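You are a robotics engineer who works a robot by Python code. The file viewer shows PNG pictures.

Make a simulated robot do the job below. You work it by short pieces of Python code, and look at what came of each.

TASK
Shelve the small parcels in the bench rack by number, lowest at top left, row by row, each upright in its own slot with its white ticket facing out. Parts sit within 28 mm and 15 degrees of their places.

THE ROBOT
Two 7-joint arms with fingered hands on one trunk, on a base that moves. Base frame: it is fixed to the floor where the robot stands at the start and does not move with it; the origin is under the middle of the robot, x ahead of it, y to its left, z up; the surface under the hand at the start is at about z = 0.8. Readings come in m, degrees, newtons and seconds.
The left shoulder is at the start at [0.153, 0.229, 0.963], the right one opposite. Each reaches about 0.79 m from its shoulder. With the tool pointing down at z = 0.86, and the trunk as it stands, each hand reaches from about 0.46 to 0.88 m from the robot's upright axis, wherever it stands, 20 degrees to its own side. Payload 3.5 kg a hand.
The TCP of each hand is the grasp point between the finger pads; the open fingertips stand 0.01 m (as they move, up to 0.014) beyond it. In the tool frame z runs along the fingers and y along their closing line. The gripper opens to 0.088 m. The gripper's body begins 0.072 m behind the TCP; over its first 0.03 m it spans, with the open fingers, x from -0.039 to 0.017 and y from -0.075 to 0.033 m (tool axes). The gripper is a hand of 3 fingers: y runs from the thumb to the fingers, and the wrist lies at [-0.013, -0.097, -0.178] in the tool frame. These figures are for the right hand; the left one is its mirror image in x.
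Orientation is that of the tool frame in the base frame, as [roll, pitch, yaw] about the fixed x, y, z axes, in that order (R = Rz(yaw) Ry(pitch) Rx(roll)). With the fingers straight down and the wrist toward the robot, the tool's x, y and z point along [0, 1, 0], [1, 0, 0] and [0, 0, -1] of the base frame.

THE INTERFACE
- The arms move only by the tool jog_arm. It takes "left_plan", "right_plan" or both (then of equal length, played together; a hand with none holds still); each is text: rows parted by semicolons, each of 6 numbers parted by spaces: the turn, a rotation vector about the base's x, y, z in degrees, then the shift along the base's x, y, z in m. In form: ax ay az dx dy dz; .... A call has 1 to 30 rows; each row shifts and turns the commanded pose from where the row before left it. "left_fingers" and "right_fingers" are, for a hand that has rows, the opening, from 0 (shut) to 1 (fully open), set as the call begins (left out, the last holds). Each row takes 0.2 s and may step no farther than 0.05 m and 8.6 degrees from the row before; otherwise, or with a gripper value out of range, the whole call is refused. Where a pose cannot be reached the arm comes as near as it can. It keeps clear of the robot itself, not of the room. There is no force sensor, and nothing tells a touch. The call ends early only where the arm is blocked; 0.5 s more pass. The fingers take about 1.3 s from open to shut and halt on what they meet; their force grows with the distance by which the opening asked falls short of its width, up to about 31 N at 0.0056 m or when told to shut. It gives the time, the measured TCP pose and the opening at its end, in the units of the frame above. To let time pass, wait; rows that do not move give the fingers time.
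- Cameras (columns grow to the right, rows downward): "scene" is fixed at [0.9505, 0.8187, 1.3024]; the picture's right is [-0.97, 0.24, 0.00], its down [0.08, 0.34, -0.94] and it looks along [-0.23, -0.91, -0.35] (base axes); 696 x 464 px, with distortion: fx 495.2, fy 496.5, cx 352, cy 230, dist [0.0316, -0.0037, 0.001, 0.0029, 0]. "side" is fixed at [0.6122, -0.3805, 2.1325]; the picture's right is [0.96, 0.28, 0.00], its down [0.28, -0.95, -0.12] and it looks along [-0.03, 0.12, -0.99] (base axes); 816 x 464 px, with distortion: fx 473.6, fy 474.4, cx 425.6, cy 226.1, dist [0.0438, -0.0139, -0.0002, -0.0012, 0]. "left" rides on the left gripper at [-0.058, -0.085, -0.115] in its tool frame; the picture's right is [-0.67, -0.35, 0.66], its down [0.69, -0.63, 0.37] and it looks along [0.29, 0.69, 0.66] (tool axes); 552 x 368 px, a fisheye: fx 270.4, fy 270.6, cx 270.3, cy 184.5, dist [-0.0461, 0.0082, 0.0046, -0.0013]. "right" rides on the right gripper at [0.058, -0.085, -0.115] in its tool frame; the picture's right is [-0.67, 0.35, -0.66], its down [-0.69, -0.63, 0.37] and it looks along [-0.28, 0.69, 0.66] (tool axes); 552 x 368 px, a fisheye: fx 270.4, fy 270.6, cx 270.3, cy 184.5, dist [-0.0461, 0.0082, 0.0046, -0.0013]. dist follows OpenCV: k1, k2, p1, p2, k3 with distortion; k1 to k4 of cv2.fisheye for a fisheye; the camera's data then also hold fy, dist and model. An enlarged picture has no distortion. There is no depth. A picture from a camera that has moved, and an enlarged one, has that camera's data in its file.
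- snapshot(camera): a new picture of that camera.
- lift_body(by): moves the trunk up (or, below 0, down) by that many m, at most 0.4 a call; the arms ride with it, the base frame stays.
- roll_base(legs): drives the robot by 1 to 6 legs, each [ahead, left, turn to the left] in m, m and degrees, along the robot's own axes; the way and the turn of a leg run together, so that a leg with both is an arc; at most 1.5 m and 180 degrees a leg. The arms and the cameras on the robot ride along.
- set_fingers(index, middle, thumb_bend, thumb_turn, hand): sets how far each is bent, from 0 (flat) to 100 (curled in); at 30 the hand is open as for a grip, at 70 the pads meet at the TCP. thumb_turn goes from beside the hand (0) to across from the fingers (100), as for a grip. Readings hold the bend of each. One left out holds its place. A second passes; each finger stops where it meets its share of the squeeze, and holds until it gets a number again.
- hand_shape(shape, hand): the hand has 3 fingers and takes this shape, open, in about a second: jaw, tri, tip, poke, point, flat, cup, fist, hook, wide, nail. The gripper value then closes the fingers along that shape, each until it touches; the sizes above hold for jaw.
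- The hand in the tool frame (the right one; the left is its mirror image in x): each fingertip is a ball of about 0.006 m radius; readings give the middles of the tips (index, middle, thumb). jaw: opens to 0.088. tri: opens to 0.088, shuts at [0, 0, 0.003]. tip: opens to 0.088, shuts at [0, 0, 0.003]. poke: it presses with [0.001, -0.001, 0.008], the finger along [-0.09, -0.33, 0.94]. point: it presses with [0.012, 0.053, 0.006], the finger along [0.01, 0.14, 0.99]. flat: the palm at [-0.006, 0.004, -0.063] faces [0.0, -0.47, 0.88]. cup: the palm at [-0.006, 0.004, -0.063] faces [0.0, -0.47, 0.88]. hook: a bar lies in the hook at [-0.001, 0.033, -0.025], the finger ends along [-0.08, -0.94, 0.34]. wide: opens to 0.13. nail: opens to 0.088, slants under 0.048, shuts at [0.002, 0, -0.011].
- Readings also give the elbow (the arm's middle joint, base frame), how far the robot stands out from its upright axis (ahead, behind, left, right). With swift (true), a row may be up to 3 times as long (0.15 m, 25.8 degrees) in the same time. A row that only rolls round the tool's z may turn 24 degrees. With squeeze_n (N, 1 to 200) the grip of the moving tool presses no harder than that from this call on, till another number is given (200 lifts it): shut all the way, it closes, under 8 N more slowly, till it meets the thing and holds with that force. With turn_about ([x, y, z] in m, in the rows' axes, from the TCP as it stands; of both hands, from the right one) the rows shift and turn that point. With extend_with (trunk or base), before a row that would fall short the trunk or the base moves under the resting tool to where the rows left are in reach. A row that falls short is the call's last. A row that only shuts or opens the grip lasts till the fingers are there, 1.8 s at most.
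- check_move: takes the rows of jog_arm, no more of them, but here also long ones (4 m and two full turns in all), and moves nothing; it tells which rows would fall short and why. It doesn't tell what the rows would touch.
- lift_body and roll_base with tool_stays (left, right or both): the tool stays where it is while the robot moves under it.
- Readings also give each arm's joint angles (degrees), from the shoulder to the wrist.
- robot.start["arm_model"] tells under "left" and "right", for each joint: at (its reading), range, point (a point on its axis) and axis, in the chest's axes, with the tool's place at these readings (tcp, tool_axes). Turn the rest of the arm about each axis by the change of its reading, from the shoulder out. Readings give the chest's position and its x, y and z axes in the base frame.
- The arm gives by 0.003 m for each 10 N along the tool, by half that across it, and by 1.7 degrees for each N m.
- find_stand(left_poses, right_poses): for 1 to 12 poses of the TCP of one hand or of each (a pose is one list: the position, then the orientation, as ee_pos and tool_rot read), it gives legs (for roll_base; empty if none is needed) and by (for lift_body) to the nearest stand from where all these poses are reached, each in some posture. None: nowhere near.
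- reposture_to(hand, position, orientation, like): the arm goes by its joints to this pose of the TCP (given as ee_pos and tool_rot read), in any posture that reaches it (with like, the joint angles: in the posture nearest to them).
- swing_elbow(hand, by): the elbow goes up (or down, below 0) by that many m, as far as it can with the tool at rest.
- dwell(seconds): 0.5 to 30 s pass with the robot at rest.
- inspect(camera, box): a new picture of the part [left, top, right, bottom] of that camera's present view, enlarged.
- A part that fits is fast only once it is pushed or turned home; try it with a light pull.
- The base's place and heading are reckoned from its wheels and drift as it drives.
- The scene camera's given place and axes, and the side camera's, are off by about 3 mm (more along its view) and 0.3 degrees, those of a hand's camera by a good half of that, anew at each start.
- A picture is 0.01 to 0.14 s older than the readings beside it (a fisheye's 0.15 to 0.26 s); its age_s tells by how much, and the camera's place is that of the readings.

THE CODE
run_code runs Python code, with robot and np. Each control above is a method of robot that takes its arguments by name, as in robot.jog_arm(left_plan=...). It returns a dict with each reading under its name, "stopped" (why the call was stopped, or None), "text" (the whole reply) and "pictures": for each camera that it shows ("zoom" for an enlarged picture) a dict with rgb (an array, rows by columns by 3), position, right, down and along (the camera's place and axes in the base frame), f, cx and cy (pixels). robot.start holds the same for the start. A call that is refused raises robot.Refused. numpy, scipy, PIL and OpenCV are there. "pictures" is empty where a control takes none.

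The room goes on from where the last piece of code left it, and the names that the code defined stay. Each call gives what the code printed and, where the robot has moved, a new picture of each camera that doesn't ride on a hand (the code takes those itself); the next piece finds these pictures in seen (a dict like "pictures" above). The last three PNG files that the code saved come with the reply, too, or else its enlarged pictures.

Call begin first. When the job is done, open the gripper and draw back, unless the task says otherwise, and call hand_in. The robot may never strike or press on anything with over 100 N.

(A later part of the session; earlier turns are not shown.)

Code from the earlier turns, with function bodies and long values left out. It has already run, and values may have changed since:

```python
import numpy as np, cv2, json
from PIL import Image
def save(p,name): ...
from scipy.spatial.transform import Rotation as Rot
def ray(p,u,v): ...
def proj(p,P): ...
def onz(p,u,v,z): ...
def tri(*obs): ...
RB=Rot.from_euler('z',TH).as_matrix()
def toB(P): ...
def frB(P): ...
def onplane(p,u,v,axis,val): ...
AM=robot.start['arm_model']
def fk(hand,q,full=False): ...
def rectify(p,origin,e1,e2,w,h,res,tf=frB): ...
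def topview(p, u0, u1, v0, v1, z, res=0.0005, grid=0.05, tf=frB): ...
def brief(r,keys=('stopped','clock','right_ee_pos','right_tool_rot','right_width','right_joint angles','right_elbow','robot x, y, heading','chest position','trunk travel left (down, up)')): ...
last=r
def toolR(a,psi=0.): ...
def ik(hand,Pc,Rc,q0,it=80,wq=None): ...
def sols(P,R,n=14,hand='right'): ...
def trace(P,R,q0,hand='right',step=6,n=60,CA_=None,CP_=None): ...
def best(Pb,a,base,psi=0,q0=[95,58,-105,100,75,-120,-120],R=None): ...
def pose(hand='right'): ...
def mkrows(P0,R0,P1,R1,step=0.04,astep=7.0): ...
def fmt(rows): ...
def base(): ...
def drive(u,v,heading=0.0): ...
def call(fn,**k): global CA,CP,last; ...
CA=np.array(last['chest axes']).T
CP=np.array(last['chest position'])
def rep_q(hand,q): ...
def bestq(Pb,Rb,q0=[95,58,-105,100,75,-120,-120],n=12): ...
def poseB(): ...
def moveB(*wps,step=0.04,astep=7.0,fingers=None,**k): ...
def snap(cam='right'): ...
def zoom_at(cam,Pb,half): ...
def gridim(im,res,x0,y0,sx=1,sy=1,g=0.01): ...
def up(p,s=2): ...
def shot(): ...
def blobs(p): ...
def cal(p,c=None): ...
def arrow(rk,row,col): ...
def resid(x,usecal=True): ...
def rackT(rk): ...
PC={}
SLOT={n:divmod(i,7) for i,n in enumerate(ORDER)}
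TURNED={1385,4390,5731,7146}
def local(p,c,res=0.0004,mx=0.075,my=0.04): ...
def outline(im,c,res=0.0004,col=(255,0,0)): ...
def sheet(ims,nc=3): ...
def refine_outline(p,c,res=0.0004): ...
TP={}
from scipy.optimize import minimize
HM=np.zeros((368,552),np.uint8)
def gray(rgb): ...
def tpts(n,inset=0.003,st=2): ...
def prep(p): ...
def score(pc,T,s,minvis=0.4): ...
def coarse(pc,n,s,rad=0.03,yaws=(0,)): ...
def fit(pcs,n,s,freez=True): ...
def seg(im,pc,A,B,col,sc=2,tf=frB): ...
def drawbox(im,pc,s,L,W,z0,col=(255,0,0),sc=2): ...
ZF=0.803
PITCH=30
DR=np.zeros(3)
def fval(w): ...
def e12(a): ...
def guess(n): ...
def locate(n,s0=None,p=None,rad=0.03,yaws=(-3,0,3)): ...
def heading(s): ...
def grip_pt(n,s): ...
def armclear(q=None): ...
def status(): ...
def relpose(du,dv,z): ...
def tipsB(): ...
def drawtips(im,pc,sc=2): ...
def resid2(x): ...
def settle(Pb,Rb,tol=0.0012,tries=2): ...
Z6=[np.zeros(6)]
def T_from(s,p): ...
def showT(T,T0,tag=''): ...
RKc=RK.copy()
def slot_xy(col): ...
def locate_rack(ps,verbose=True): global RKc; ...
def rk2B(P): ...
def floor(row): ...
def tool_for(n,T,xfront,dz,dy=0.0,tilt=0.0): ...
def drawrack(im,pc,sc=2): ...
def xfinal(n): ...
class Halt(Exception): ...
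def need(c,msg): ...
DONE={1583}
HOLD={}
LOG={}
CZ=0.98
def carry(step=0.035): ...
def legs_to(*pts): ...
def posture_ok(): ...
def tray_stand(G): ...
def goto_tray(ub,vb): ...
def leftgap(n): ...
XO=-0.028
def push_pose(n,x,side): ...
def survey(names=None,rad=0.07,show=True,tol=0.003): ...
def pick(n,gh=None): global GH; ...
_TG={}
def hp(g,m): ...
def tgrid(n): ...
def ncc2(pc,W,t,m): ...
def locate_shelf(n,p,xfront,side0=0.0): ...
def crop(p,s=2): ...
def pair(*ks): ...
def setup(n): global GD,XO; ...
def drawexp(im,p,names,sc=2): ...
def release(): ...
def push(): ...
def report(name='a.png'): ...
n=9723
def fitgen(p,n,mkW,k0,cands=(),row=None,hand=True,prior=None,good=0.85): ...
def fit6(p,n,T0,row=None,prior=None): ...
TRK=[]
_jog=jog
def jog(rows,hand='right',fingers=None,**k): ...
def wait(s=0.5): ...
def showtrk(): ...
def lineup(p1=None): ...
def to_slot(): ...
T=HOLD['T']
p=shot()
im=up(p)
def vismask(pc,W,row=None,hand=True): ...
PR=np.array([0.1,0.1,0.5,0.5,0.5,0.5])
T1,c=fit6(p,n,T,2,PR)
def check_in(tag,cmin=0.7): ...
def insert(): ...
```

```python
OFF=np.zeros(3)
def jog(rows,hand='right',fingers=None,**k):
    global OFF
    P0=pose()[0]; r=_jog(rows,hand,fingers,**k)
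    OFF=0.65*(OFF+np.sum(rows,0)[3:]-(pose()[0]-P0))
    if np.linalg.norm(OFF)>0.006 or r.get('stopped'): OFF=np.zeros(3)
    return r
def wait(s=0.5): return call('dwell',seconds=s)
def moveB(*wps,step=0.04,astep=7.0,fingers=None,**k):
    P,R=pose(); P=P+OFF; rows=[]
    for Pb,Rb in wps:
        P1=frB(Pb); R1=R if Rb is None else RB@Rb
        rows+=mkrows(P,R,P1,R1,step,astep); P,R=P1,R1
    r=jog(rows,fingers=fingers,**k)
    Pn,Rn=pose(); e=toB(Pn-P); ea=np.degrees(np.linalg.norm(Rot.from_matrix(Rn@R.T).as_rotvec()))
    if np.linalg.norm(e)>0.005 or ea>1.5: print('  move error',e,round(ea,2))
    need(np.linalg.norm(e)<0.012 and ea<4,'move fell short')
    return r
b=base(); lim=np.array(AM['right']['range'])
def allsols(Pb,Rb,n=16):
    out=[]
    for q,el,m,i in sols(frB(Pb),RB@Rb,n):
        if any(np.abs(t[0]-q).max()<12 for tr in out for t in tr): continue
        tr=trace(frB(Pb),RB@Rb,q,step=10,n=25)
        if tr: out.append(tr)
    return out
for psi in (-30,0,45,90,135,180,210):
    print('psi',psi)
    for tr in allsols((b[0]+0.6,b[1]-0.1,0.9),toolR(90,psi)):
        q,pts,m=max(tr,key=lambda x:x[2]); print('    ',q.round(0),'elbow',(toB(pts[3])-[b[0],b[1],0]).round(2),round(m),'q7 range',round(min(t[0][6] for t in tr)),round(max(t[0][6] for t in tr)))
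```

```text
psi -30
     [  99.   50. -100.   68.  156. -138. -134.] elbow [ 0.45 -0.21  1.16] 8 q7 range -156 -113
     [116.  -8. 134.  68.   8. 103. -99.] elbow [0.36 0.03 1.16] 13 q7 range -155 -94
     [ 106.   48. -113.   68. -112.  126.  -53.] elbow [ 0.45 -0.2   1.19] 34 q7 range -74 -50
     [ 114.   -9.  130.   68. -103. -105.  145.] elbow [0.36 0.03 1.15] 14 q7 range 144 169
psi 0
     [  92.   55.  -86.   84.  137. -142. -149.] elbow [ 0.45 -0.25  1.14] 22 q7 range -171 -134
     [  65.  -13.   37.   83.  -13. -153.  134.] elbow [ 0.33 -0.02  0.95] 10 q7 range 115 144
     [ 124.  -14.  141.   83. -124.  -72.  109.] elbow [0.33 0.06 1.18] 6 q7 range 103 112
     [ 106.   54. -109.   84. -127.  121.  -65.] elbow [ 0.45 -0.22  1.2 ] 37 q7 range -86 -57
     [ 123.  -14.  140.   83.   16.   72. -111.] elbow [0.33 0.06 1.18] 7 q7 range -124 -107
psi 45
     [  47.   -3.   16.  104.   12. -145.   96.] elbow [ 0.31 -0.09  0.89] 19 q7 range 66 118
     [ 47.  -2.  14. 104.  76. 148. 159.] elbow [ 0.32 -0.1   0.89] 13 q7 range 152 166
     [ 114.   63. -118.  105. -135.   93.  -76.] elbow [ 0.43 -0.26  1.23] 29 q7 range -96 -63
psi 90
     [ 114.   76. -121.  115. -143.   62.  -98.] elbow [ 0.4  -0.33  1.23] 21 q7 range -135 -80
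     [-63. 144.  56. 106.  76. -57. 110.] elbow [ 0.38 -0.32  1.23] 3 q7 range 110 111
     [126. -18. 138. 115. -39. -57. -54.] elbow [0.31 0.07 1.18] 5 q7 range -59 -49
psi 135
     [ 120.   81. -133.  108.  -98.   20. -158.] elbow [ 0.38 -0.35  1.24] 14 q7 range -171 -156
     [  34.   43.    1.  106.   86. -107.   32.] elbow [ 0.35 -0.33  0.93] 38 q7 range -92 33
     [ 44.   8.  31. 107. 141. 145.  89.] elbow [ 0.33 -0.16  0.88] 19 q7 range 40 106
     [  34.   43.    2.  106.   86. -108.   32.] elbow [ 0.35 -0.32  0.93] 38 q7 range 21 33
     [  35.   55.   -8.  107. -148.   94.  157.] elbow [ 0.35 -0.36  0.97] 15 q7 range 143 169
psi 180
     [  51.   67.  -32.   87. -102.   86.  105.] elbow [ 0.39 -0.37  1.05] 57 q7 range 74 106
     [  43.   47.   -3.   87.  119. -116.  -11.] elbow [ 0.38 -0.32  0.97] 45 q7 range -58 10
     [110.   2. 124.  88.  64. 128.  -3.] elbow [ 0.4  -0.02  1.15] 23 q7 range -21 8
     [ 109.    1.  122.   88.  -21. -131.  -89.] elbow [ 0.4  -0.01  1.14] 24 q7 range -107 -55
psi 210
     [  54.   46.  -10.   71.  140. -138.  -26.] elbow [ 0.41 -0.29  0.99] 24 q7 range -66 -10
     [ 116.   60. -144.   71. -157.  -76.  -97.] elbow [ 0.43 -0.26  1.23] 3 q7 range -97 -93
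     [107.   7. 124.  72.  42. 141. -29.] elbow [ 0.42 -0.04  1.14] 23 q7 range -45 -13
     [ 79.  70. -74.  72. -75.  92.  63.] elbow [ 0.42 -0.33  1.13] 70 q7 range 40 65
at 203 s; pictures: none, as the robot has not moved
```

```python
def simq(qa,qb,n=9):
    out=[]
    for t in np.linspace(0,1,n):
        P,R,pts,axs=fk('right',qa+(np.array(qb)-qa)*t,True); P=toB(CP+CA@P); R=RB.T@CA@R
        out.append((P,np.degrees(np.arccos(-R[2,2])),np.degrees(np.arctan2(R[0,1],-R[1,1]))))
    return out
for rel in [(0.6,-0.1),(0.55,-0.2),(0.55,-0.3),(0.5,-0.2),(0.62,-0.25)]:
  for z in (0.86,1.0):
    Pb=(b[0]+rel[0],b[1]+rel[1],z)
    A=bestq(Pb,toolR(90,0),[92,55,-86,84,137,-142,-149],n=20); Bq=bestq(Pb,toolR(90,180),[43,47,-3,87,119,-116,-11],n=20)
    print(rel,z,None if A is None else (A[0].round(0),round(A[2])),None if Bq is None else (Bq[0].round(0),round(Bq[2])))
    if A and Bq and z==1.0:
        tr=trace(frB(Pb),RB@toolR(90,180),Bq[0],step=10,n=20); qb=min([t for t in tr if t[2]>15],key=lambda t:np.abs(t[0]-A[0])[:6].sum())[0]
        o=simq(A[0],qb); print('     nearest',qb.round(0),'dev',np.round(np.abs(np.array([x[0] for x in o])-Pb).max(0),3),'tilt',np.round([x[1] for x in o]),'yaw',np.round([x[2] for x in o]))
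```

```text
(0.6, -0.1) 0.86 (array([  86.,   53.,  -84.,   82.,  130., -139., -150.]), 22) (array([  40.,   43.,   -2.,   85.,  113., -114.,  -16.]), 50)
(0.6, -0.1) 1.0 (array([ 114.,   58., -104.,   84.,  150., -139., -155.]), 14) (array([  54.,   52.,   -2.,   87.,  132., -129.,    5.]), 32)
     nearest [ 81.  82. -64.  88. 148. -79. -29.] dev [0.005 0.008 0.034] tilt [ 1. 11. 19. 24. 25. 23. 18. 10.  1.] yaw [   0.  -20.  -41.  -65.  -90. -115. -138. -159. -180.]
(0.55, -0.2) 0.86 (array([  75.,   72.,  -76.,  105.,  127., -140., -148.]), 24) (array([  24.,   48.,   13.,   95.,  124., -123.,  -15.]), 40)
(0.55, -0.2) 1.0 (array([ 114.,   80., -104.,  107.,  146., -139., -153.]), 18) (array([  34.,   68.,    8.,   97.,  144., -122.,   -3.]), 20)
     nearest [  33.   77.    0.   96.  145. -109.  -13.] dev [0.014 0.054 0.027] tilt [ 1. 12. 21. 27. 29. 27. 21. 11.  1.] yaw [   0.  -16.  -35.  -58.  -84. -110. -135. -158. -180.]
(0.55, -0.3) 0.86 (array([  43.,   79.,  -40.,  106.,  120., -149., -158.]), 14) (array([  18.,   55.,   21.,   85.,  133., -129.,  -26.]), 31)
(0.55, -0.3) 1.0 (array([  88.,   95.,  -75.,  109.,  141., -150., -159.]), 13) (array([  23.,   75.,   17.,   86.,  154., -128.,  -15.]), 10)
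Traceback (most recent call last):
  File "code48", line 14, in <module>
    tr=trace(frB(Pb),RB@toolR(90,180),Bq[0],step=10,n=20); qb=min([t for t in tr if t[2]>15],key=lambda t:np.abs(t[0]-A[0])[:6].sum())[0]
                                                              ~~~^^^^^^^^^^^^^^^^^^^^^^^^^^^^^^^^^^^^^^^^^^^^^^^^^^^^^^^^^^^^^^^^^^^^^
ValueError: min() iterable argument is empty
at 203 s; pictures: none, as the robot has not moved
```

```python
def leave_rack():
    P,R=poseB()
    if P[1]<0.03 and P[0]>0.45: moveB((np.r_[0.44,P[1:]],R))
def turn_look(n):
    c=PC[n]; leave_rack(); moveB((relpose(0.58,-0.15,CZ),toolR(PITCH)),fingers=fval(c['W']+0.009)); posture_ok()
    s0=guess(n); goto_tray(min(s0[0]-0.61,0.12),s0[1]+0.1); survey(show=False); s0=guess(n); a=heading(s0)
    moveB((relpose(0.59,-0.1,1.0),toolR(60)),(relpose(0.58,-0.1,0.98),toolR(90,np.degrees(a))),step=0.02,astep=6); status()
    moveB((np.array([s0[0]-0.04,s0[1],s0[3]+0.045]),toolR(90,np.degrees(a))),step=0.02); wait(); status()
    s,sc,p=locate(n); LOG['look']=p; need(sc>0.85 and abs(s[3]-c['z'])<0.005,'parcel not found'); DR[:2]+=0.8*(s-s0)[:2]
    return s
n=7146; s=turn_look(n)
p=LOG['look']; im=up(p); drawbox(im,prep(p),s,PC[n]['L'],PC[n]['W'],ZF); Image.fromarray(im).save('a.png'); print(leftgap(n))
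```

```text
survey 3627: du -0.6 dv 0.2 dyaw -0.0 ncc 0.83
  survey 7146: du -0.7 dv -0.4 dyaw 0.9 ncc 0.72
  tcp [0.59   0.3299 0.9801] base [0.0105 0.4316 0.    ] q [ 112.   58. -102.   89.  150. -139. -149.] w 0.0581 armclear 0.164
  tcp [0.569  0.3132 0.922 ] base [0.0105 0.4316 0.    ] q [ 104.   60. -100.   97.  141. -132. -147.] w 0.0581 armclear 0.133
  locate 7146: u 0.6085 v 0.3125 yaw -0.8 z 0.8769 (map z 0.8762) ncc 0.39 vis 0.99; off guess [-2.1 -3.8]
Traceback (most recent call last):
  File "code49", line 12, in <module>
    n=7146; s=turn_look(n)
              ~~~~~~~~~^^^
  File "code49", line 10, in turn_look
    s,sc,p=locate(n); LOG['look']=p; need(sc>0.85 and abs(s[3]-c['z'])<0.005,'parcel not found'); DR[:2]+=0.8*(s-s0)[:2]
                                     ~~~~^^^^^^^^^^^^^^^^^^^^^^^^^^^^^^^^^^^^^^^^^^^^^^^^^^^^^^^
  File "code37", line 4, in need
    if not c: raise Halt(msg)
              ^^^^^^^^^^^^^^^
Halt: parcel not found
at 215 s; pictures: scene, side, 310_zoom.png
```

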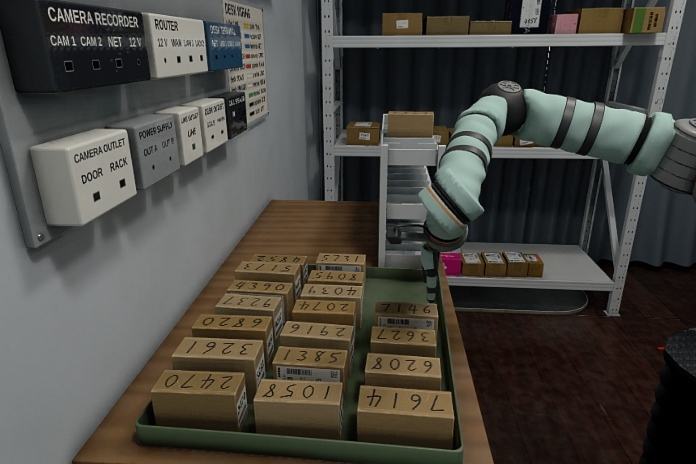

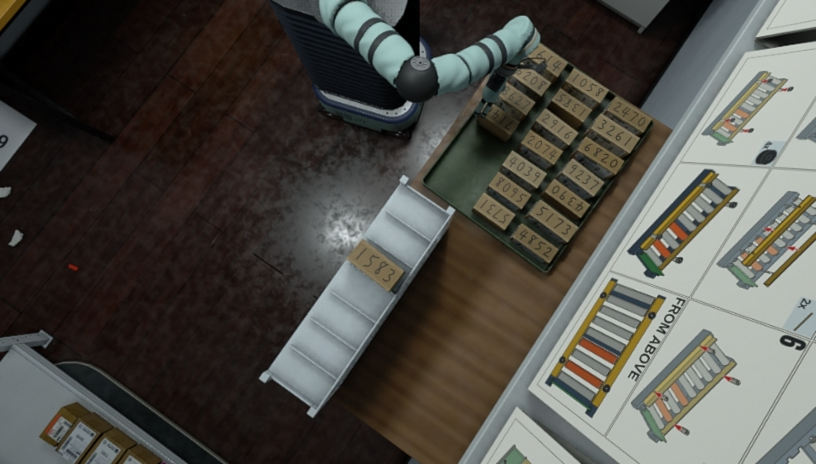

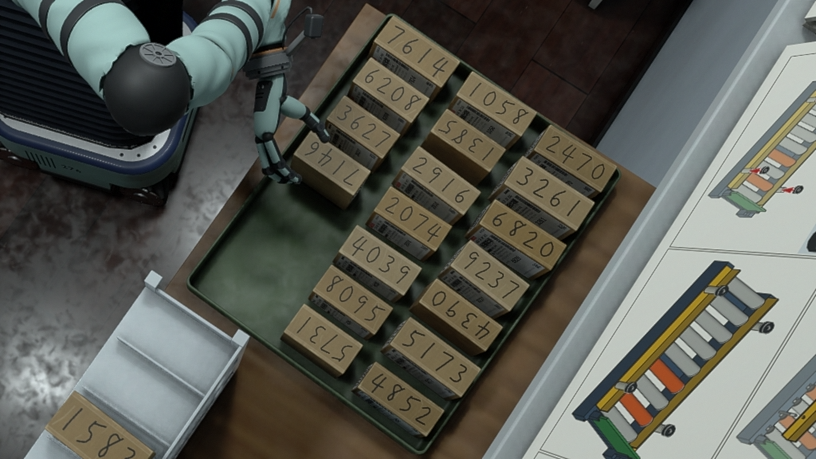

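```python
KER=cv2.getStructuringElement(cv2.MORPH_ELLIPSE,(9,9))
def hp(g,m=None):
    l=np.log(np.maximum(g,0)+4).astype(np.float32)
    return cv2.GaussianBlur(l-cv2.morphologyEx(l,cv2.MORPH_CLOSE,KER),(0,0),0.7)
def coarse(pc,n,s,rad=0.03,yaws=(0,)):
    res=0.0008; bestv=(-1,None); t=hp(tgrid(n)[1]); b,a=t.shape[0]//2,t.shape[1]//2
    for dy in yaws:
        cc=dict(u=s[0],v=s[1],yaw=s[2]+np.radians(dy),z=s[3]); k=int(rad/res)
        g=np.maximum(hp(gray(local(pc,cc,res,(a+k)*res,(b+k)*res))),-1.0)
        pm=dict(pc); pm['rgb']=np.dstack([(1-HM)*255]*3).astype(np.uint8) if pc.get('model')=='fisheye' else np.full_like(pc['rgb'],255)
        ok=(local(pm,cc,res,(a+k)*res,(b+k)*res)[...,0]>200).astype(np.float32)
        one=np.ones_like(t); C=lambda A,B: cv2.matchTemplate(A.astype(np.float32),B.astype(np.float32),cv2.TM_CCORR)
        g=g*ok; t0=t-t.mean()
        N=C(ok,one)+1e-3; sg=C(g,one); st=C(ok,t0); num=C(g,t0)-sg*st/N
        den=np.sqrt(np.clip(C(g*g,one)-sg**2/N,1e-3,None)*np.clip(C(ok,t0*t0)-st**2/N,1e-3,None))
        m=num/den*(N>0.4*t.size); i,j=np.unravel_index(m.argmax(),m.shape)
        if m[i,j]>bestv[0]:
            ya=cc['yaw']; dx=(j-k)*res; dyy=-(i-k)*res
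            bestv=(m[i,j],np.array([s[0]+dx*np.cos(ya)-dyy*np.sin(ya),s[1]+dx*np.sin(ya)+dyy*np.cos(ya),ya,s[3]]))
    return bestv
def locate(n,s0=None,p=None,rad=0.03,yaws=(-3,0,3)):
    p=shot() if p is None else p; pc=prep(p); s0=guess(n) if s0 is None else s0
    m,s1=coarse(pc,n,s0,rad,yaws); scl=np.array([0.001,0.001,0.015,0.001])
    def mkW(L,k):
        s=s1+k*scl; return L@Rot.from_euler('z',s[2]).as_matrix().T+[s[0],s[1],s[3]]
    k,sc,vis=fitgen(p,n,mkW,np.zeros(4),prior=np.array([0,0,0,0.15])); s2=s1+k*scl
    print('  locate %d: u %.4f v %.4f yaw %.1f dz %.1f ncc %.2f vis %.2f; off guess %s'%(n,s2[0],s2[1],np.degrees(s2[2]),(s2[3]-PC[n]['z'])*1e3,sc,vis,np.round((s2-s0)[:2]*1e3,1)))
    return s2,sc,p
def survey(names=None,rad=0.07,show=True):
    zt=robot.inspect(camera='side',box=[420,30,660,275])['pictures']['zoom']; pc=prep(zt)
    for n in (names or [m for m in PC if m not in DONE and m!=HOLD.get('n')]):
        c=PC[n]; s0=np.array([c['u'],c['v'],c['yaw'],c['z']])
        m,s1=coarse(pc,n,s0,0.002,(0,))
        if m>0.7: continue
        m,s1=coarse(pc,n,s0,rad,(-16,-12,-8,-4,0,4,8,12,16))
        if m>0.6:
            m,s1=coarse(pc,n,s1,0.003,(-2,-1,0,1,2))
            if np.linalg.norm((s1-s0)[:2])>0.002 or abs(s1[2]-s0[2])>0.025:
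                print('  survey %d MOVED: du %.1f dv %.1f dyaw %.1f ncc %.2f'%(n,(s1[0]-s0[0])*1e3,(s1[1]-s0[1])*1e3,np.degrees(s1[2]-s0[2]),m)); c['u'],c['v'],c['yaw']=s1[:3]
        else: print('  survey %d not seen (%.2f)'%(n,m))
    if show: Image.fromarray(topview(zt,0.45,1.0,0.0,0.6,0.87,res=0.0007)).save('s.png')
s,sc,p=locate(n)
im=up(p); drawbox(im,prep(p),s,PC[n]['L'],PC[n]['W'],ZF); Image.fromarray(im).save('a.png'); print(leftgap(n))
locate(9723,np.array([0.612,0.244,0,0.876]),LOG['grip']); print(fit6(LOG['now'],9723,T1)[1])
```

```text
locate 7146: u 0.6086 v 0.3128 yaw -0.9 dz 1.1 ncc 0.94 vis 0.99; off guess [-2.  -3.5]
0.029952712977534657
  locate 9723: u 0.6117 v 0.2444 yaw -0.8 dz 2.2 ncc 0.97 vis 0.87; off guess [-0.3  0.4]
0.9543594121932983
at 215 s; pictures: a.png
```

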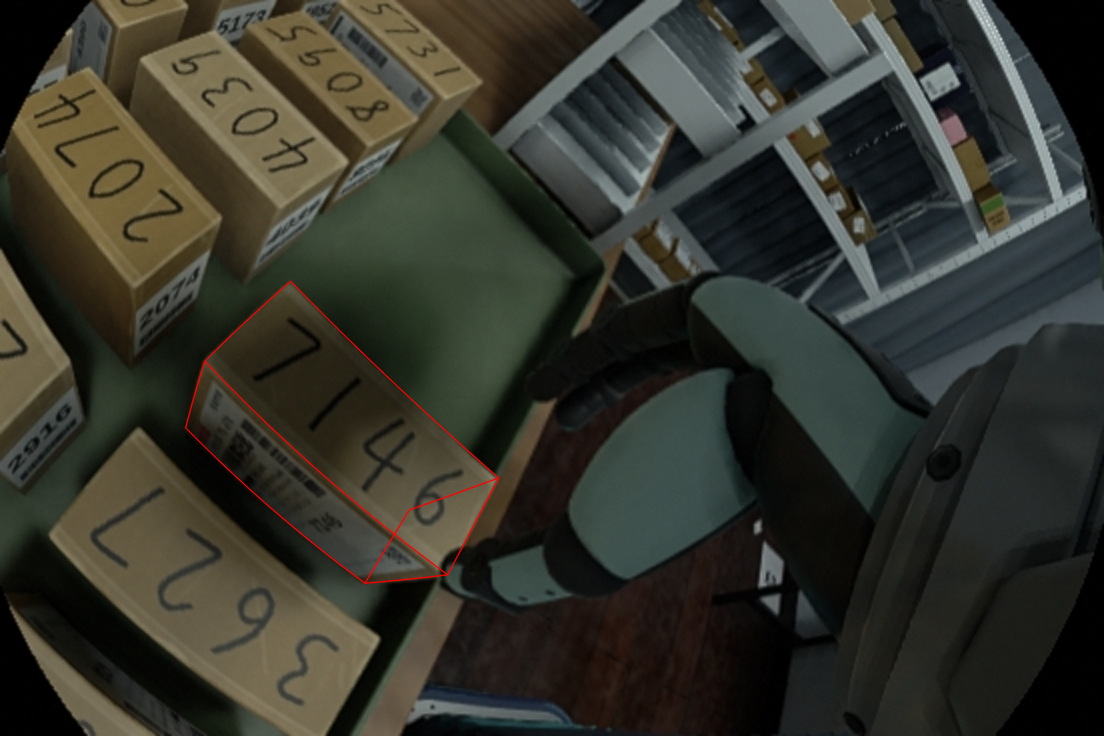

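```python
def turn_grip(n,s):
    c=PC[n]; a=heading(s); e1,e2=e12(a); Rg=toolR(90,np.degrees(a)); G=np.array([s[0],s[1],s[3]-0.021])
    moveB((G+[0,0,0.04],Rg),step=0.015); wait()
    s,sc,p=locate(n,s,rad=0.006,yaws=(0,)); need(sc>0.8,'parcel not found'); G=np.array([s[0],s[1],s[3]-0.021]); off=0.001 if leftgap(n)<0.027 else 0
    e=poseB()[0]-G+off*e2
    if abs(e@e2)>0.0015: moveB((G+[0,0,0.035]-off*e2,Rg))
    moveB((G+[0,0,0.025]-off*e2,Rg),(G-off*e2,Rg),step=0.007); wait()
    s2,sc,p=locate(n,s,rad=0.006,yaws=(0,)); LOG['grip']=p; need(sc>0.8 and np.linalg.norm((s2-s)[:2])<0.006,'parcel shifted'); Ta=T_from(s2,p)
    jog(Z6,fingers=0.0,squeeze_n=25); wait(); need(c['W']-0.018<last['right_width']<c['W']+0.003,'grip width %s'%last['right_width'])
    Pg=poseB()[0]; HOLD.update(n=n,T=Ta,T0=Ta,zg=Pg[2])
    moveB((Pg+[0,0,0.03],Rg),step=0.008); moveB((np.r_[Pg[:2],1.01],Rg),step=0.02); wait(); status(); LOG['lift']=shot()
def plan_turn(Pb):
    qa=np.array(last['right_joint angles'])
    tr=trace(frB(Pb),RB@toolR(90,180),[81,82,-64,88,148,-79,-29],step=6,n=30)
    qb=min([t for t in tr if t[2]>15],key=lambda t:np.abs(t[0]-qa)[:6].sum())[0]
    o=simq(qa,qb); print('  to',qb.round(0),'range',np.array([x[0] for x in o]).min(0),np.array([x[0] for x in o]).max(0),'tilt',np.round(max(x[1] for x in o)),'clear',[armclear(qa+(qb-qa)*t) for t in (0,.25,.5,.75,1)])
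    return qb
turn_grip(n,s)
P=poseB()[0]; qb=plan_turn(np.array([0.615,P[1],1.01]))
Image.fromarray(pair('grip','lift')).save('a.png')
for v in (0.27,0.3):
    t=trace(frB((0.615,v,0.857)),RB@toolR(90,180),qb,step=10,n=8); print(v,[(x[0].round(0)[2],round(x[2]),armclear(x[0])) for x in t[::2]])
```

```text
locate 7146: u 0.6070 v 0.3120 yaw -1.1 dz 1.8 ncc 0.95 vis 0.67; off guess [-1.6 -0.8]
  locate 7146: u 0.6078 v 0.3133 yaw -0.7 dz 3.1 ncc 0.99 vis 0.41; off guess [0.8 1.3]
  tcp [0.6084 0.311  1.0108] base [0.0105 0.4316 0.    ] q [ 114.   60. -101.   86.  152. -143. -153.] w 0.0327 armclear 0.161
code48:6: RuntimeWarning: invalid value encountered in arccos
  out.append((P,np.degrees(np.arccos(-R[2,2])),np.degrees(np.arctan2(R[0,1],-R[1,1]))))
  to [ 80.  80. -59.  84. 149. -85. -28.] range [0.6046 0.3098 0.9801] [0.6151 0.319  1.0124] tilt 25.0 clear [np.float64(0.161), np.float64(0.125), np.float64(0.096), np.float64(0.072), np.float64(0.045)]
0.27 [(np.float64(-102.0), 1, np.float64(0.034)), (np.float64(-88.0), 8, np.float64(0.029)), (np.float64(-74.0), 15, np.float64(0.026)), (np.float64(-60.0), 21, np.float64(0.026)), (np.float64(-45.0), 27, np.float64(0.028)), (np.float64(-32.0), 33, np.float64(0.033)), (np.float64(-19.0), 39, np.float64(0.042))]
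0.3 [(np.float64(-103.0), 3, np.float64(0.049)), (np.float64(-89.0), 11, np.float64(0.043)), (np.float64(-75.0), 18, np.float64(0.039)), (np.float64(-61.0), 25, np.float64(0.038)), (np.float64(-47.0), 31, np.float64(0.039)), (np.float64(-33.0), 37, np.float64(0.045)), (np.float64(-20.0), 42, np.float64(0.056))]
at 224 s; pictures: scene, side, a.png
```

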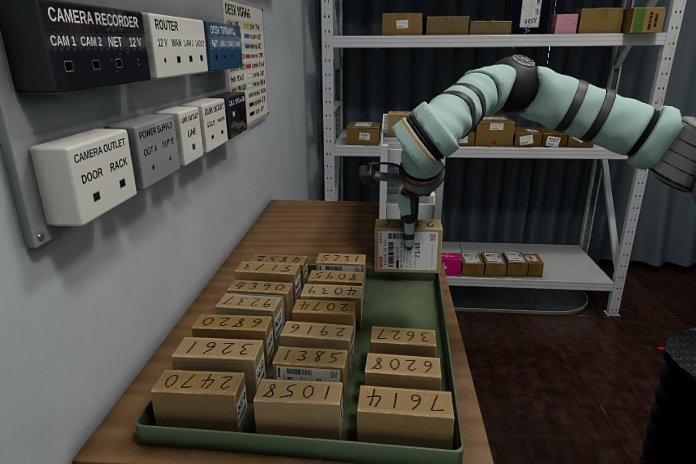

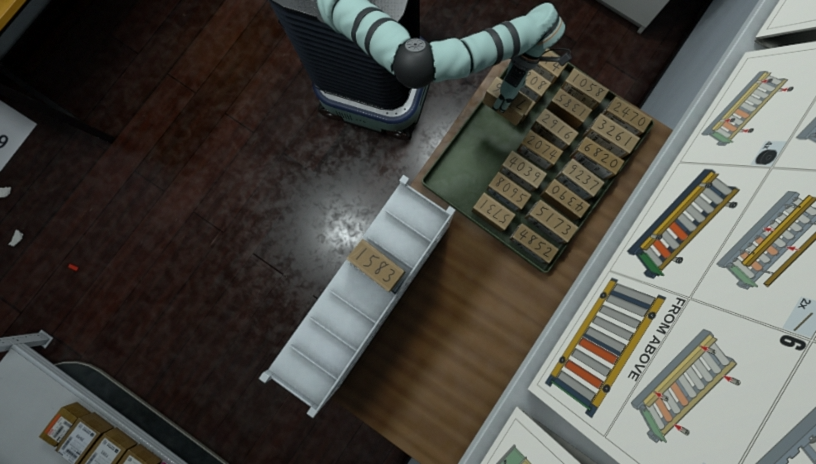

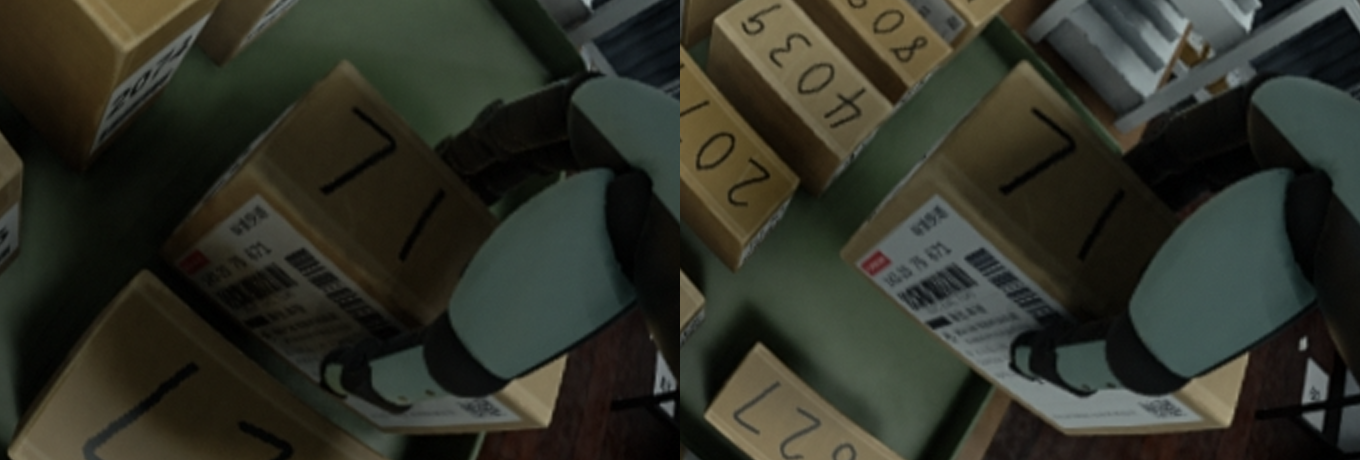

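```python
def simq(qa,qb,n=9):
    out=[]
    for t in np.linspace(0,1,n):
        P,R,pts,axs=fk('right',qa+(np.array(qb)-qa)*t,True); P=toB(CP+CA@P); R=RB.T@CA@R
        out.append((P,np.degrees(np.arccos(np.clip(-R[2,2],-1,1))),np.degrees(np.arctan2(R[0,1],-R[1,1]))))
    return out
def repost(Pb,Rb,q):
    global OFF
    r=call('reposture_to',hand='right',position=frB(Pb).tolist(),orientation=Rot.from_matrix(RB@Rb).as_euler('xyz',degrees=True).tolist(),like=[float(x) for x in q]); OFF=np.zeros(3); return r
legs_to((0.0,0.53)); wait()
P=poseB()[0]; Pt=np.array([P[0],P[1],1.02]); qb=plan_turn(Pt)
for z in (1.0,0.857):
    t=trace(frB((0.615,0.29,z)),RB@toolR(90,180),qb,step=10,n=8); print(z,[(int(x[0][2]),round(x[2]),float(armclear(x[0]))) for x in t[::2]])
repost(Pt,toolR(90,180),qb); wait(); status(); print(last['right_tool_rot'])
LOG['now']=shot(); Image.fromarray(pair('lift','now')).save('a.png')
```

```text
to [ 78.  81. -55.  86. 148. -87. -24.] range [0.5937 0.4106 0.9832] [0.5977 0.4215 1.02  ] tilt 26.0 clear [np.float64(0.252), np.float64(0.214), np.float64(0.183), np.float64(0.16), np.float64(0.139)]
1.0 [(-60, 3, 0.09), (-45, 7, 0.087), (-30, 11, 0.087), (-17, 16, 0.09), (-5, 19, 0.098)]
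0.857 [(-75, 4, 0.09), (-60, 10, 0.088), (-46, 16, 0.087), (-31, 23, 0.09), (-18, 29, 0.095), (-6, 35, 0.105)]
Traceback (most recent call last):
  File "code52", line 15, in <module>
    repost(Pt,toolR(90,180),qb); wait(); status(); print(last['right_tool_rot'])
    ~~~~~~^^^^^^^^^^^^^^^^^^^^^
  File "code52", line 10, in repost
    r=call('reposture_to',hand='right',position=frB(Pb).tolist(),orientation=Rot.from_matrix(RB@Rb).as_euler('xyz',degrees=True).tolist(),like=[float(x) for x in q]); OFF=np.zeros(3); return r
  File "code15", line 5, in call
    r=getattr(robot,fn)(**k)
Refused: it found no way there; nothing moved
at 226 s; pictures: scene, side
```

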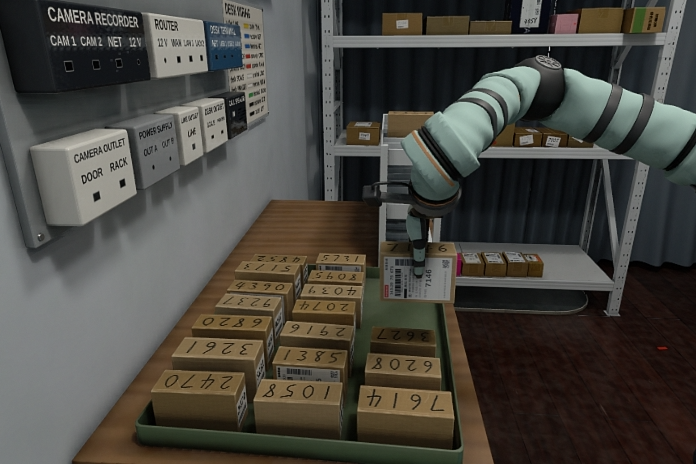

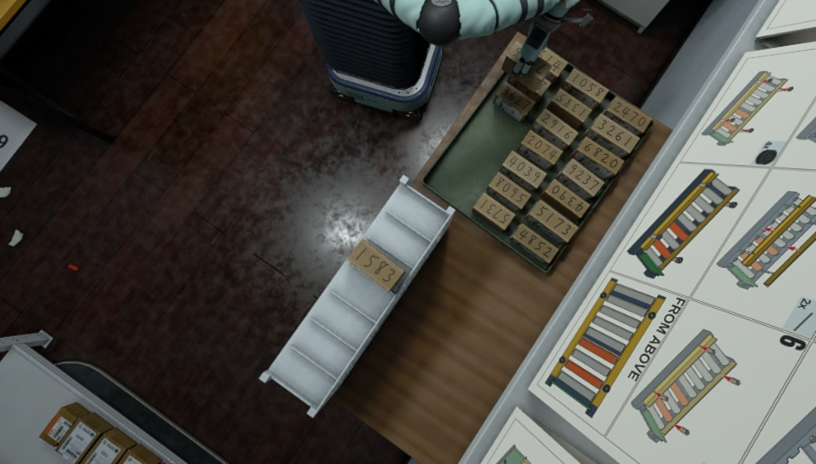

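```python
def path_rows(qa,qb,n=28,P1=None,R1=None):
    Ps=[];Rs=[]
    for t in np.linspace(0,1,n+1):
        P,R=fk('right',np.array(qa)+(np.array(qb)-qa)*t); Ps.append(CP+CA@P); Rs.append(CA@R)
    P0,R0=pose(); P0=P0+OFF; d0=P0-Ps[0]; r0=Rot.from_matrix(R0@Rs[0].T).as_rotvec()
    d1=frB(P1)-Ps[-1]; r1=Rot.from_matrix(RB@R1@Rs[-1].T).as_rotvec()
    for i,t in enumerate(np.linspace(0,1,n+1)):
        Ps[i]=Ps[i]+d0*(1-t)+d1*t; Rs[i]=Rot.from_rotvec(r0*(1-t)+r1*t).as_matrix()@Rs[i]
    return [np.r_[Rot.from_matrix(Rs[i+1]@Rs[i].T).as_rotvec(degrees=True),Ps[i+1]-Ps[i]] for i in range(n)]
qa=np.array(last['right_joint angles'])
rows=path_rows(qa,qb,30,Pt,toolR(90,180)); print(max(np.linalg.norm(r[:3]) for r in rows))
print(robot.check_move(right_plan=fmt(rows))['text'])
print('---'); print(robot.check_move(right_plan=fmt([np.array([0,0,-6,0,0,0])]*30))['text'])
print('---'); print(robot.check_move(right_plan=fmt([np.array([0,0,6,0,0,0])]*30))['text'])
```

```text
6.310574516002328
every row is in reach
right fingertips at the last pose, as now bent (base frame): [[0.7, 0.229, 1.016], [0.714, 0.225, 1.016], [0.689, 0.179, 1.016]]
---
right hand would fall short: row 4, 5, 6, 7, 8, 9, 10, 11, 12, 13, 14, 15, 16, 17, 18, 19, 20, 21, 22, 23, 24, 25, 26, 27, 28, 29, 30 (row 4: joint 5 at its end (1 is at the shoulder); short by 0.001 m and 5.0 degrees; another posture of the arm reaches the last pose; with extend_with the robot looks for a place from which the rows are in reach)
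right fingertips at the last pose, as now bent (base frame): [[0.699, 0.229, 1.007], [0.712, 0.226, 1.007], [0.687, 0.18, 1.007]]
---
right hand would fall short: row 8, 9, 10, 11, 12, 13, 14, 15, 16, 17, 18, 19, 20, 21, 22, 23, 24, 25, 26, 27, 28, 29, 30 (row 8: joint 6, 7 at its end (1 is at the shoulder); short by 0.001 m and 6.0 degrees; another posture of the arm reaches the last pose; with extend_with the robot looks for a place from which the rows are in reach)
right fingertips at the last pose, as now bent (base frame): [[0.699, 0.229, 1.007], [0.712, 0.226, 1.007], [0.687, 0.18, 1.007]]
at 226 s; pictures: scene, side
```

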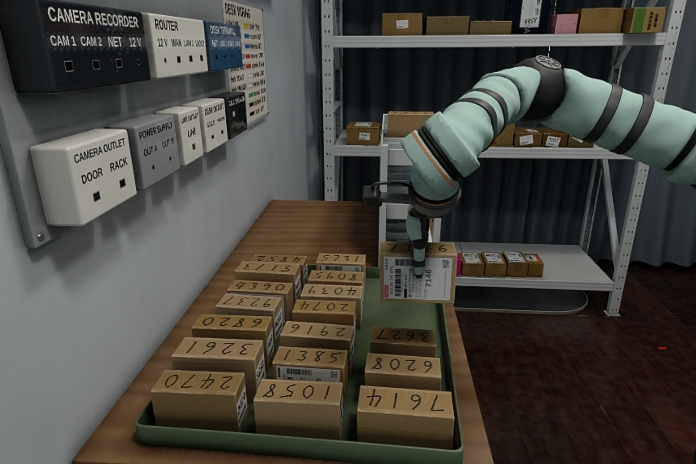

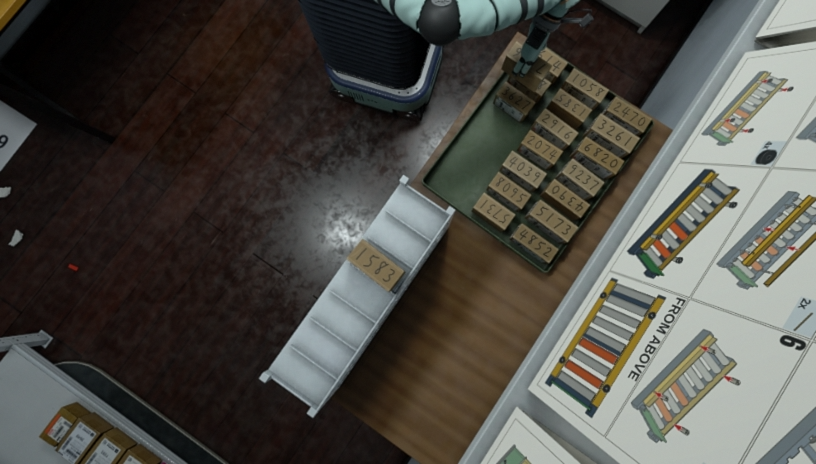

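```python
TURN_ROWS=rows
jog(rows[:15]); status(); jog(rows[15:]); wait(); status(); print(last['right_tool_rot'])
LOG['now']=shot(); Image.fromarray(pair('lift','now')).save('a.png')
```

```text
tcp [0.5981 0.4188 0.9806] base [-0.0029  0.5342  0.2   ] q [ 111.   70. -102.   86.  153. -102. -100.] w 0.0319 armclear 0.209
  tcp [0.601  0.4124 1.0184] base [-0.0029  0.5342  0.2   ] q [105.  84. -95.  87. 160. -73. -40.] w 0.0319 armclear 0.16
[179.7, -0.3, 162.0]
at 234 s; pictures: scene, side, a.png
```

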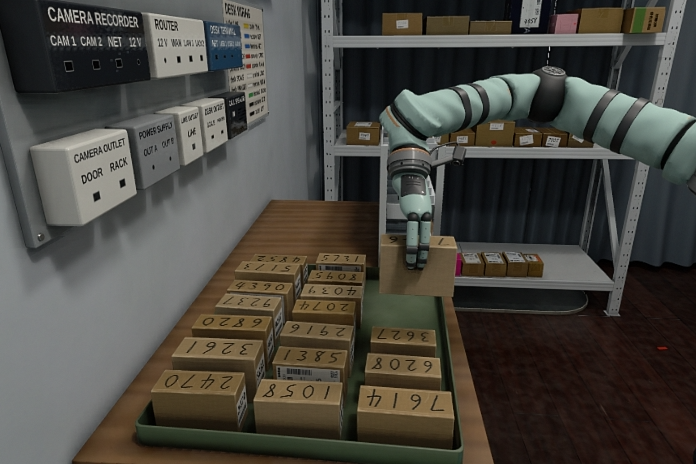

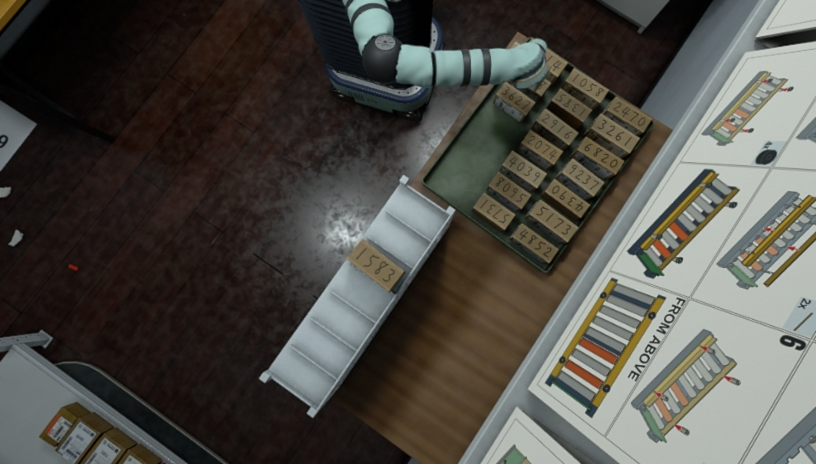

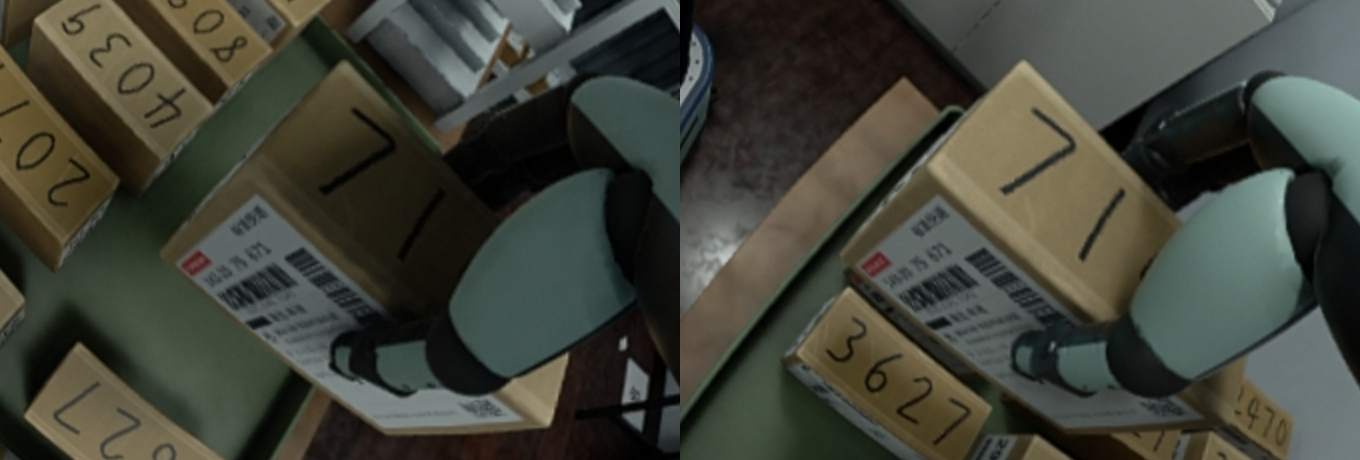

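```python
def turn_down(n,u,v):
    global OFF
    call('swing_elbow',hand='right',by=-0.1); OFF=np.zeros(3); status()
    Rg=toolR(90,180); zg=HOLD['zg']; P=poseB()[0]
    way=[(np.array([u,v,0.955]),Rg),(np.array([u,v,zg+0.015]),Rg)]
    P0,R0=pose(); rows=mkrows(P0,R0,frB(way[0][0]),RB@Rg)+mkrows(frB(way[0][0]),RB@Rg,frB((u,v,zg)),RB@Rg)
    tx=robot.check_move(right_plan=fmt(rows))['text']; need('every row is in reach' in tx,tx)
    moveB(way[0],step=0.02); need(armclear()>0.04,'arm near rack'); moveB(way[1],step=0.015); wait(); status()
    moveB((np.array([u,v,zg-0.001]),Rg),step=0.004); wait()
    jog(Z6*2,fingers=fval(PC[n]['W']+0.012)); wait()
    moveB((np.array([u,v,zg+0.05]),Rg),step=0.01); moveB((np.array([u,v,0.97]),Rg),(relpose(0.6,-0.12,1.02),Rg),step=0.02); status()
    c=PC[n]; c['u'],c['v'],c['yaw']=u-DR[0],v-DR[1],np.pi; HOLD.clear()
def turn_back():
    qa=np.array(last['right_joint angles']); Pt=relpose(0.6,-0.12,1.02)
    tr=trace(frB(Pt),RB@toolR(45),[120,62,-110,110,112,-130,-120],step=5,n=10); qb=min(tr,key=lambda t:abs(t[0][2]+108))[0]
    o=simq(qa,qb); print('  back',qb.round(0),np.array([x[0] for x in o]).min(0),np.array([x[0] for x in o]).max(0))
    need(min(x[0][2] for x in o)>0.94,'path too low')
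    try: repost(Pt,toolR(45),qb)
    except robot.Refused as ex:
        print('  refused; rows instead'); rows=path_rows(qa,qb,30,Pt,toolR(45)); tx=robot.check_move(right_plan=fmt(rows))['text']; need('every row is in reach' in tx,tx); jog(rows)
    status(); posture_ok()
turn_down(n,0.612,0.29); turn_back()
s,sc,p=locate(n); im=up(p); drawbox(im,prep(p),np.r_[s[:2],heading(s),s[3]],PC[n]['L'],PC[n]['W'],ZF); Image.fromarray(im).save('a.png')
```

```text
tcp [0.6013 0.4113 1.0183] base [-0.0029  0.5342  0.2   ] q [ 67.  75. -37.  86. 143. -96. -17.] w 0.0319 armclear 0.138
  tcp [0.6096 0.2897 0.8747] base [-0.0029  0.5342  0.2   ] q [ 42.  76. -30.  76. 142. -89. -46.] w 0.0319 armclear 0.086
  tcp [0.5973 0.4138 1.019 ] base [-0.0029  0.5342  0.2   ] q [ 66.  75. -35.  87. 142. -97. -15.] w 0.0606 armclear 0.139
  back [ 118.   64. -109.  116.  115. -133. -116.] [0.5861 0.4133 0.9826] [0.5971 0.4285 1.0227]
  tcp [0.5961 0.4147 1.0199] base [-0.0029  0.5341  0.2   ] q [ 119.   65. -108.  118.  117. -134. -115.] w 0.0607 armclear 0.241
  locate 7146: u 0.6098 v 0.2830 yaw 177.8 dz 2.0 ncc 0.93 vis 0.41; off guess [-2.2 -7. ]
at 250 s; pictures: scene, side, a.png
```

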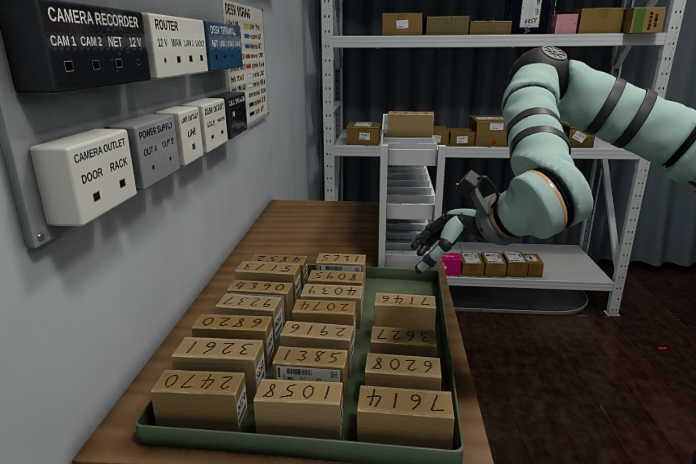

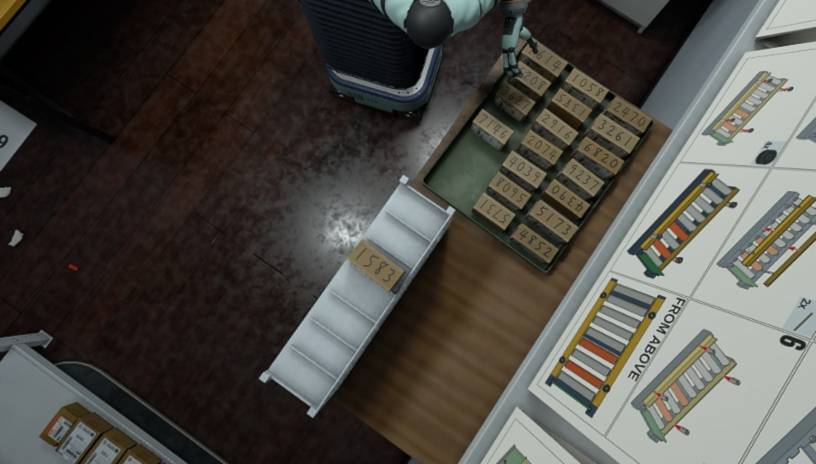

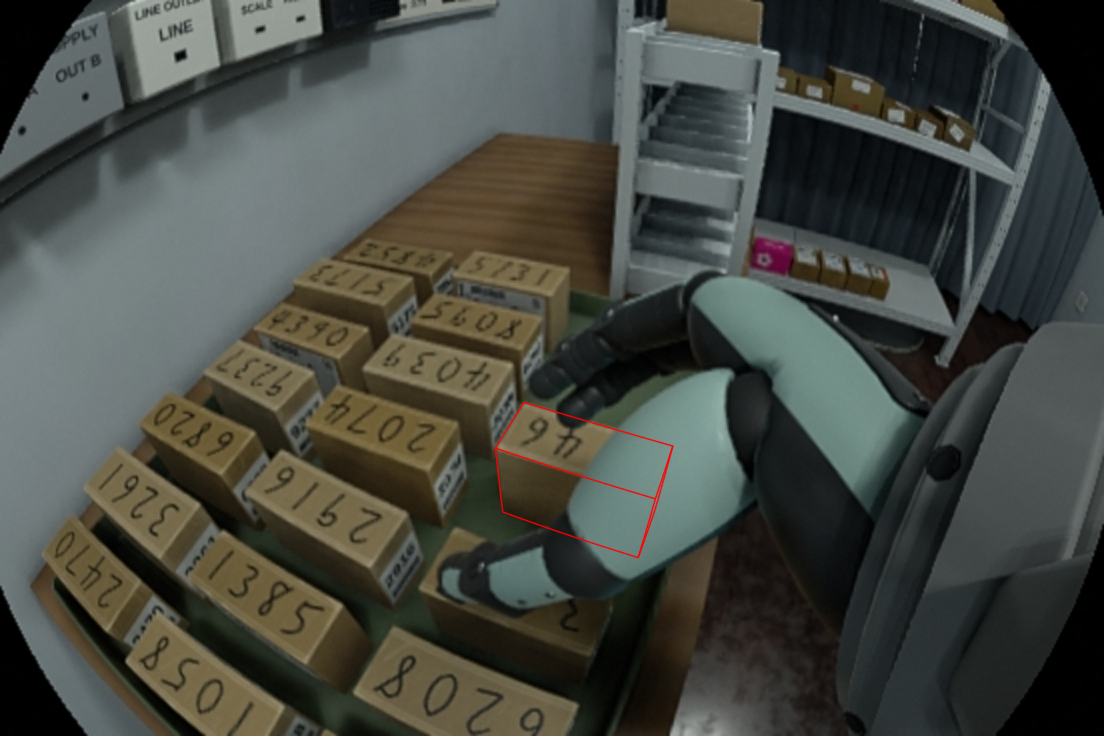

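```python
def flip_template(n):
    TP[n]=np.ascontiguousarray(TP[n][::-1,::-1]); _TG.pop(n,None); PC[n]['yaw']-=np.pi; TURNED.discard(n)
flip_template(7146); survey([7146],show=False)
def cycle(n,name='a.png'):
    need(n not in TURNED,'ticket to the wall'); print('==',n,SLOT[n]); setup(n); pick(n); to_slot(); insert(); push(); report(name); status()
cycle(7146)
```

```text
== 7146 (2, 1)
  locate 7146: u 0.6108 v 0.2844 yaw -2.1 dz 2.5 ncc 0.96 vis 1.00; off guess [-1.2 -5.6]
  locate 7146: u 0.6097 v 0.2846 yaw -1.9 dz 2.8 ncc 0.96 vis 1.00; off guess [-1.1  0.2]
  locate 7146: u 0.6094 v 0.2846 yaw -2.1 dz 2.7 ncc 0.98 vis 0.86; off guess [-0.3 -0. ]
  gap 57.0; pre err [ 0.9 -0.7 -0.1] grip err [-1.8 -4.2  0.8] armclear 0.224
  lifted 0.98 w 0.0331 in-hand change mm [-0.2 -2.4 -1.1] deg(roll,droop,yaw) [0.1 1.4 0.1]
  rack: 12 arrows rms 0.28 px; moved du 6.4 dv -4.9; now u 0.5272 v -0.2680 yaw 0.94 z 1.0625
  rack: 22 arrows rms 0.81 px; moved du -0.0 dv 0.0; now u 0.5272 v -0.2680 yaw 0.94 z 1.0615
  pre 0.98 in-hand change mm [ 3.3 -2.2 -1. ] deg(roll,droop,yaw) [0.2 2.4 0.8]
  entry 0.99 in-hand change mm [-1.4  1.3 -0.1] deg(roll,droop,yaw) [-1.   0.6  0.7]
  in 0.99 in-hand change mm [-2.4  0.3  0.8] deg(roll,droop,yaw) [1.3 0.1 0.7]
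  on shelf 7146: front x -32.4, side 2.6 mm, yaw 0.8, top dz 3.9, ncc 0.98 vis 0.29
  rack: 11 arrows rms 0.24 px; moved du -1.2 dv 0.1; now u 0.5259 v -0.2679 yaw 0.69 z 1.0617
  tcp [ 0.4364 -0.1264  0.8579] base [-0.2169  0.0059  0.1   ] q [  92.   49. -116.   99.   80. -126.  -95.] w 0.0134 armclear 0.161
at 292 s; pictures: scene, side, a.png
```

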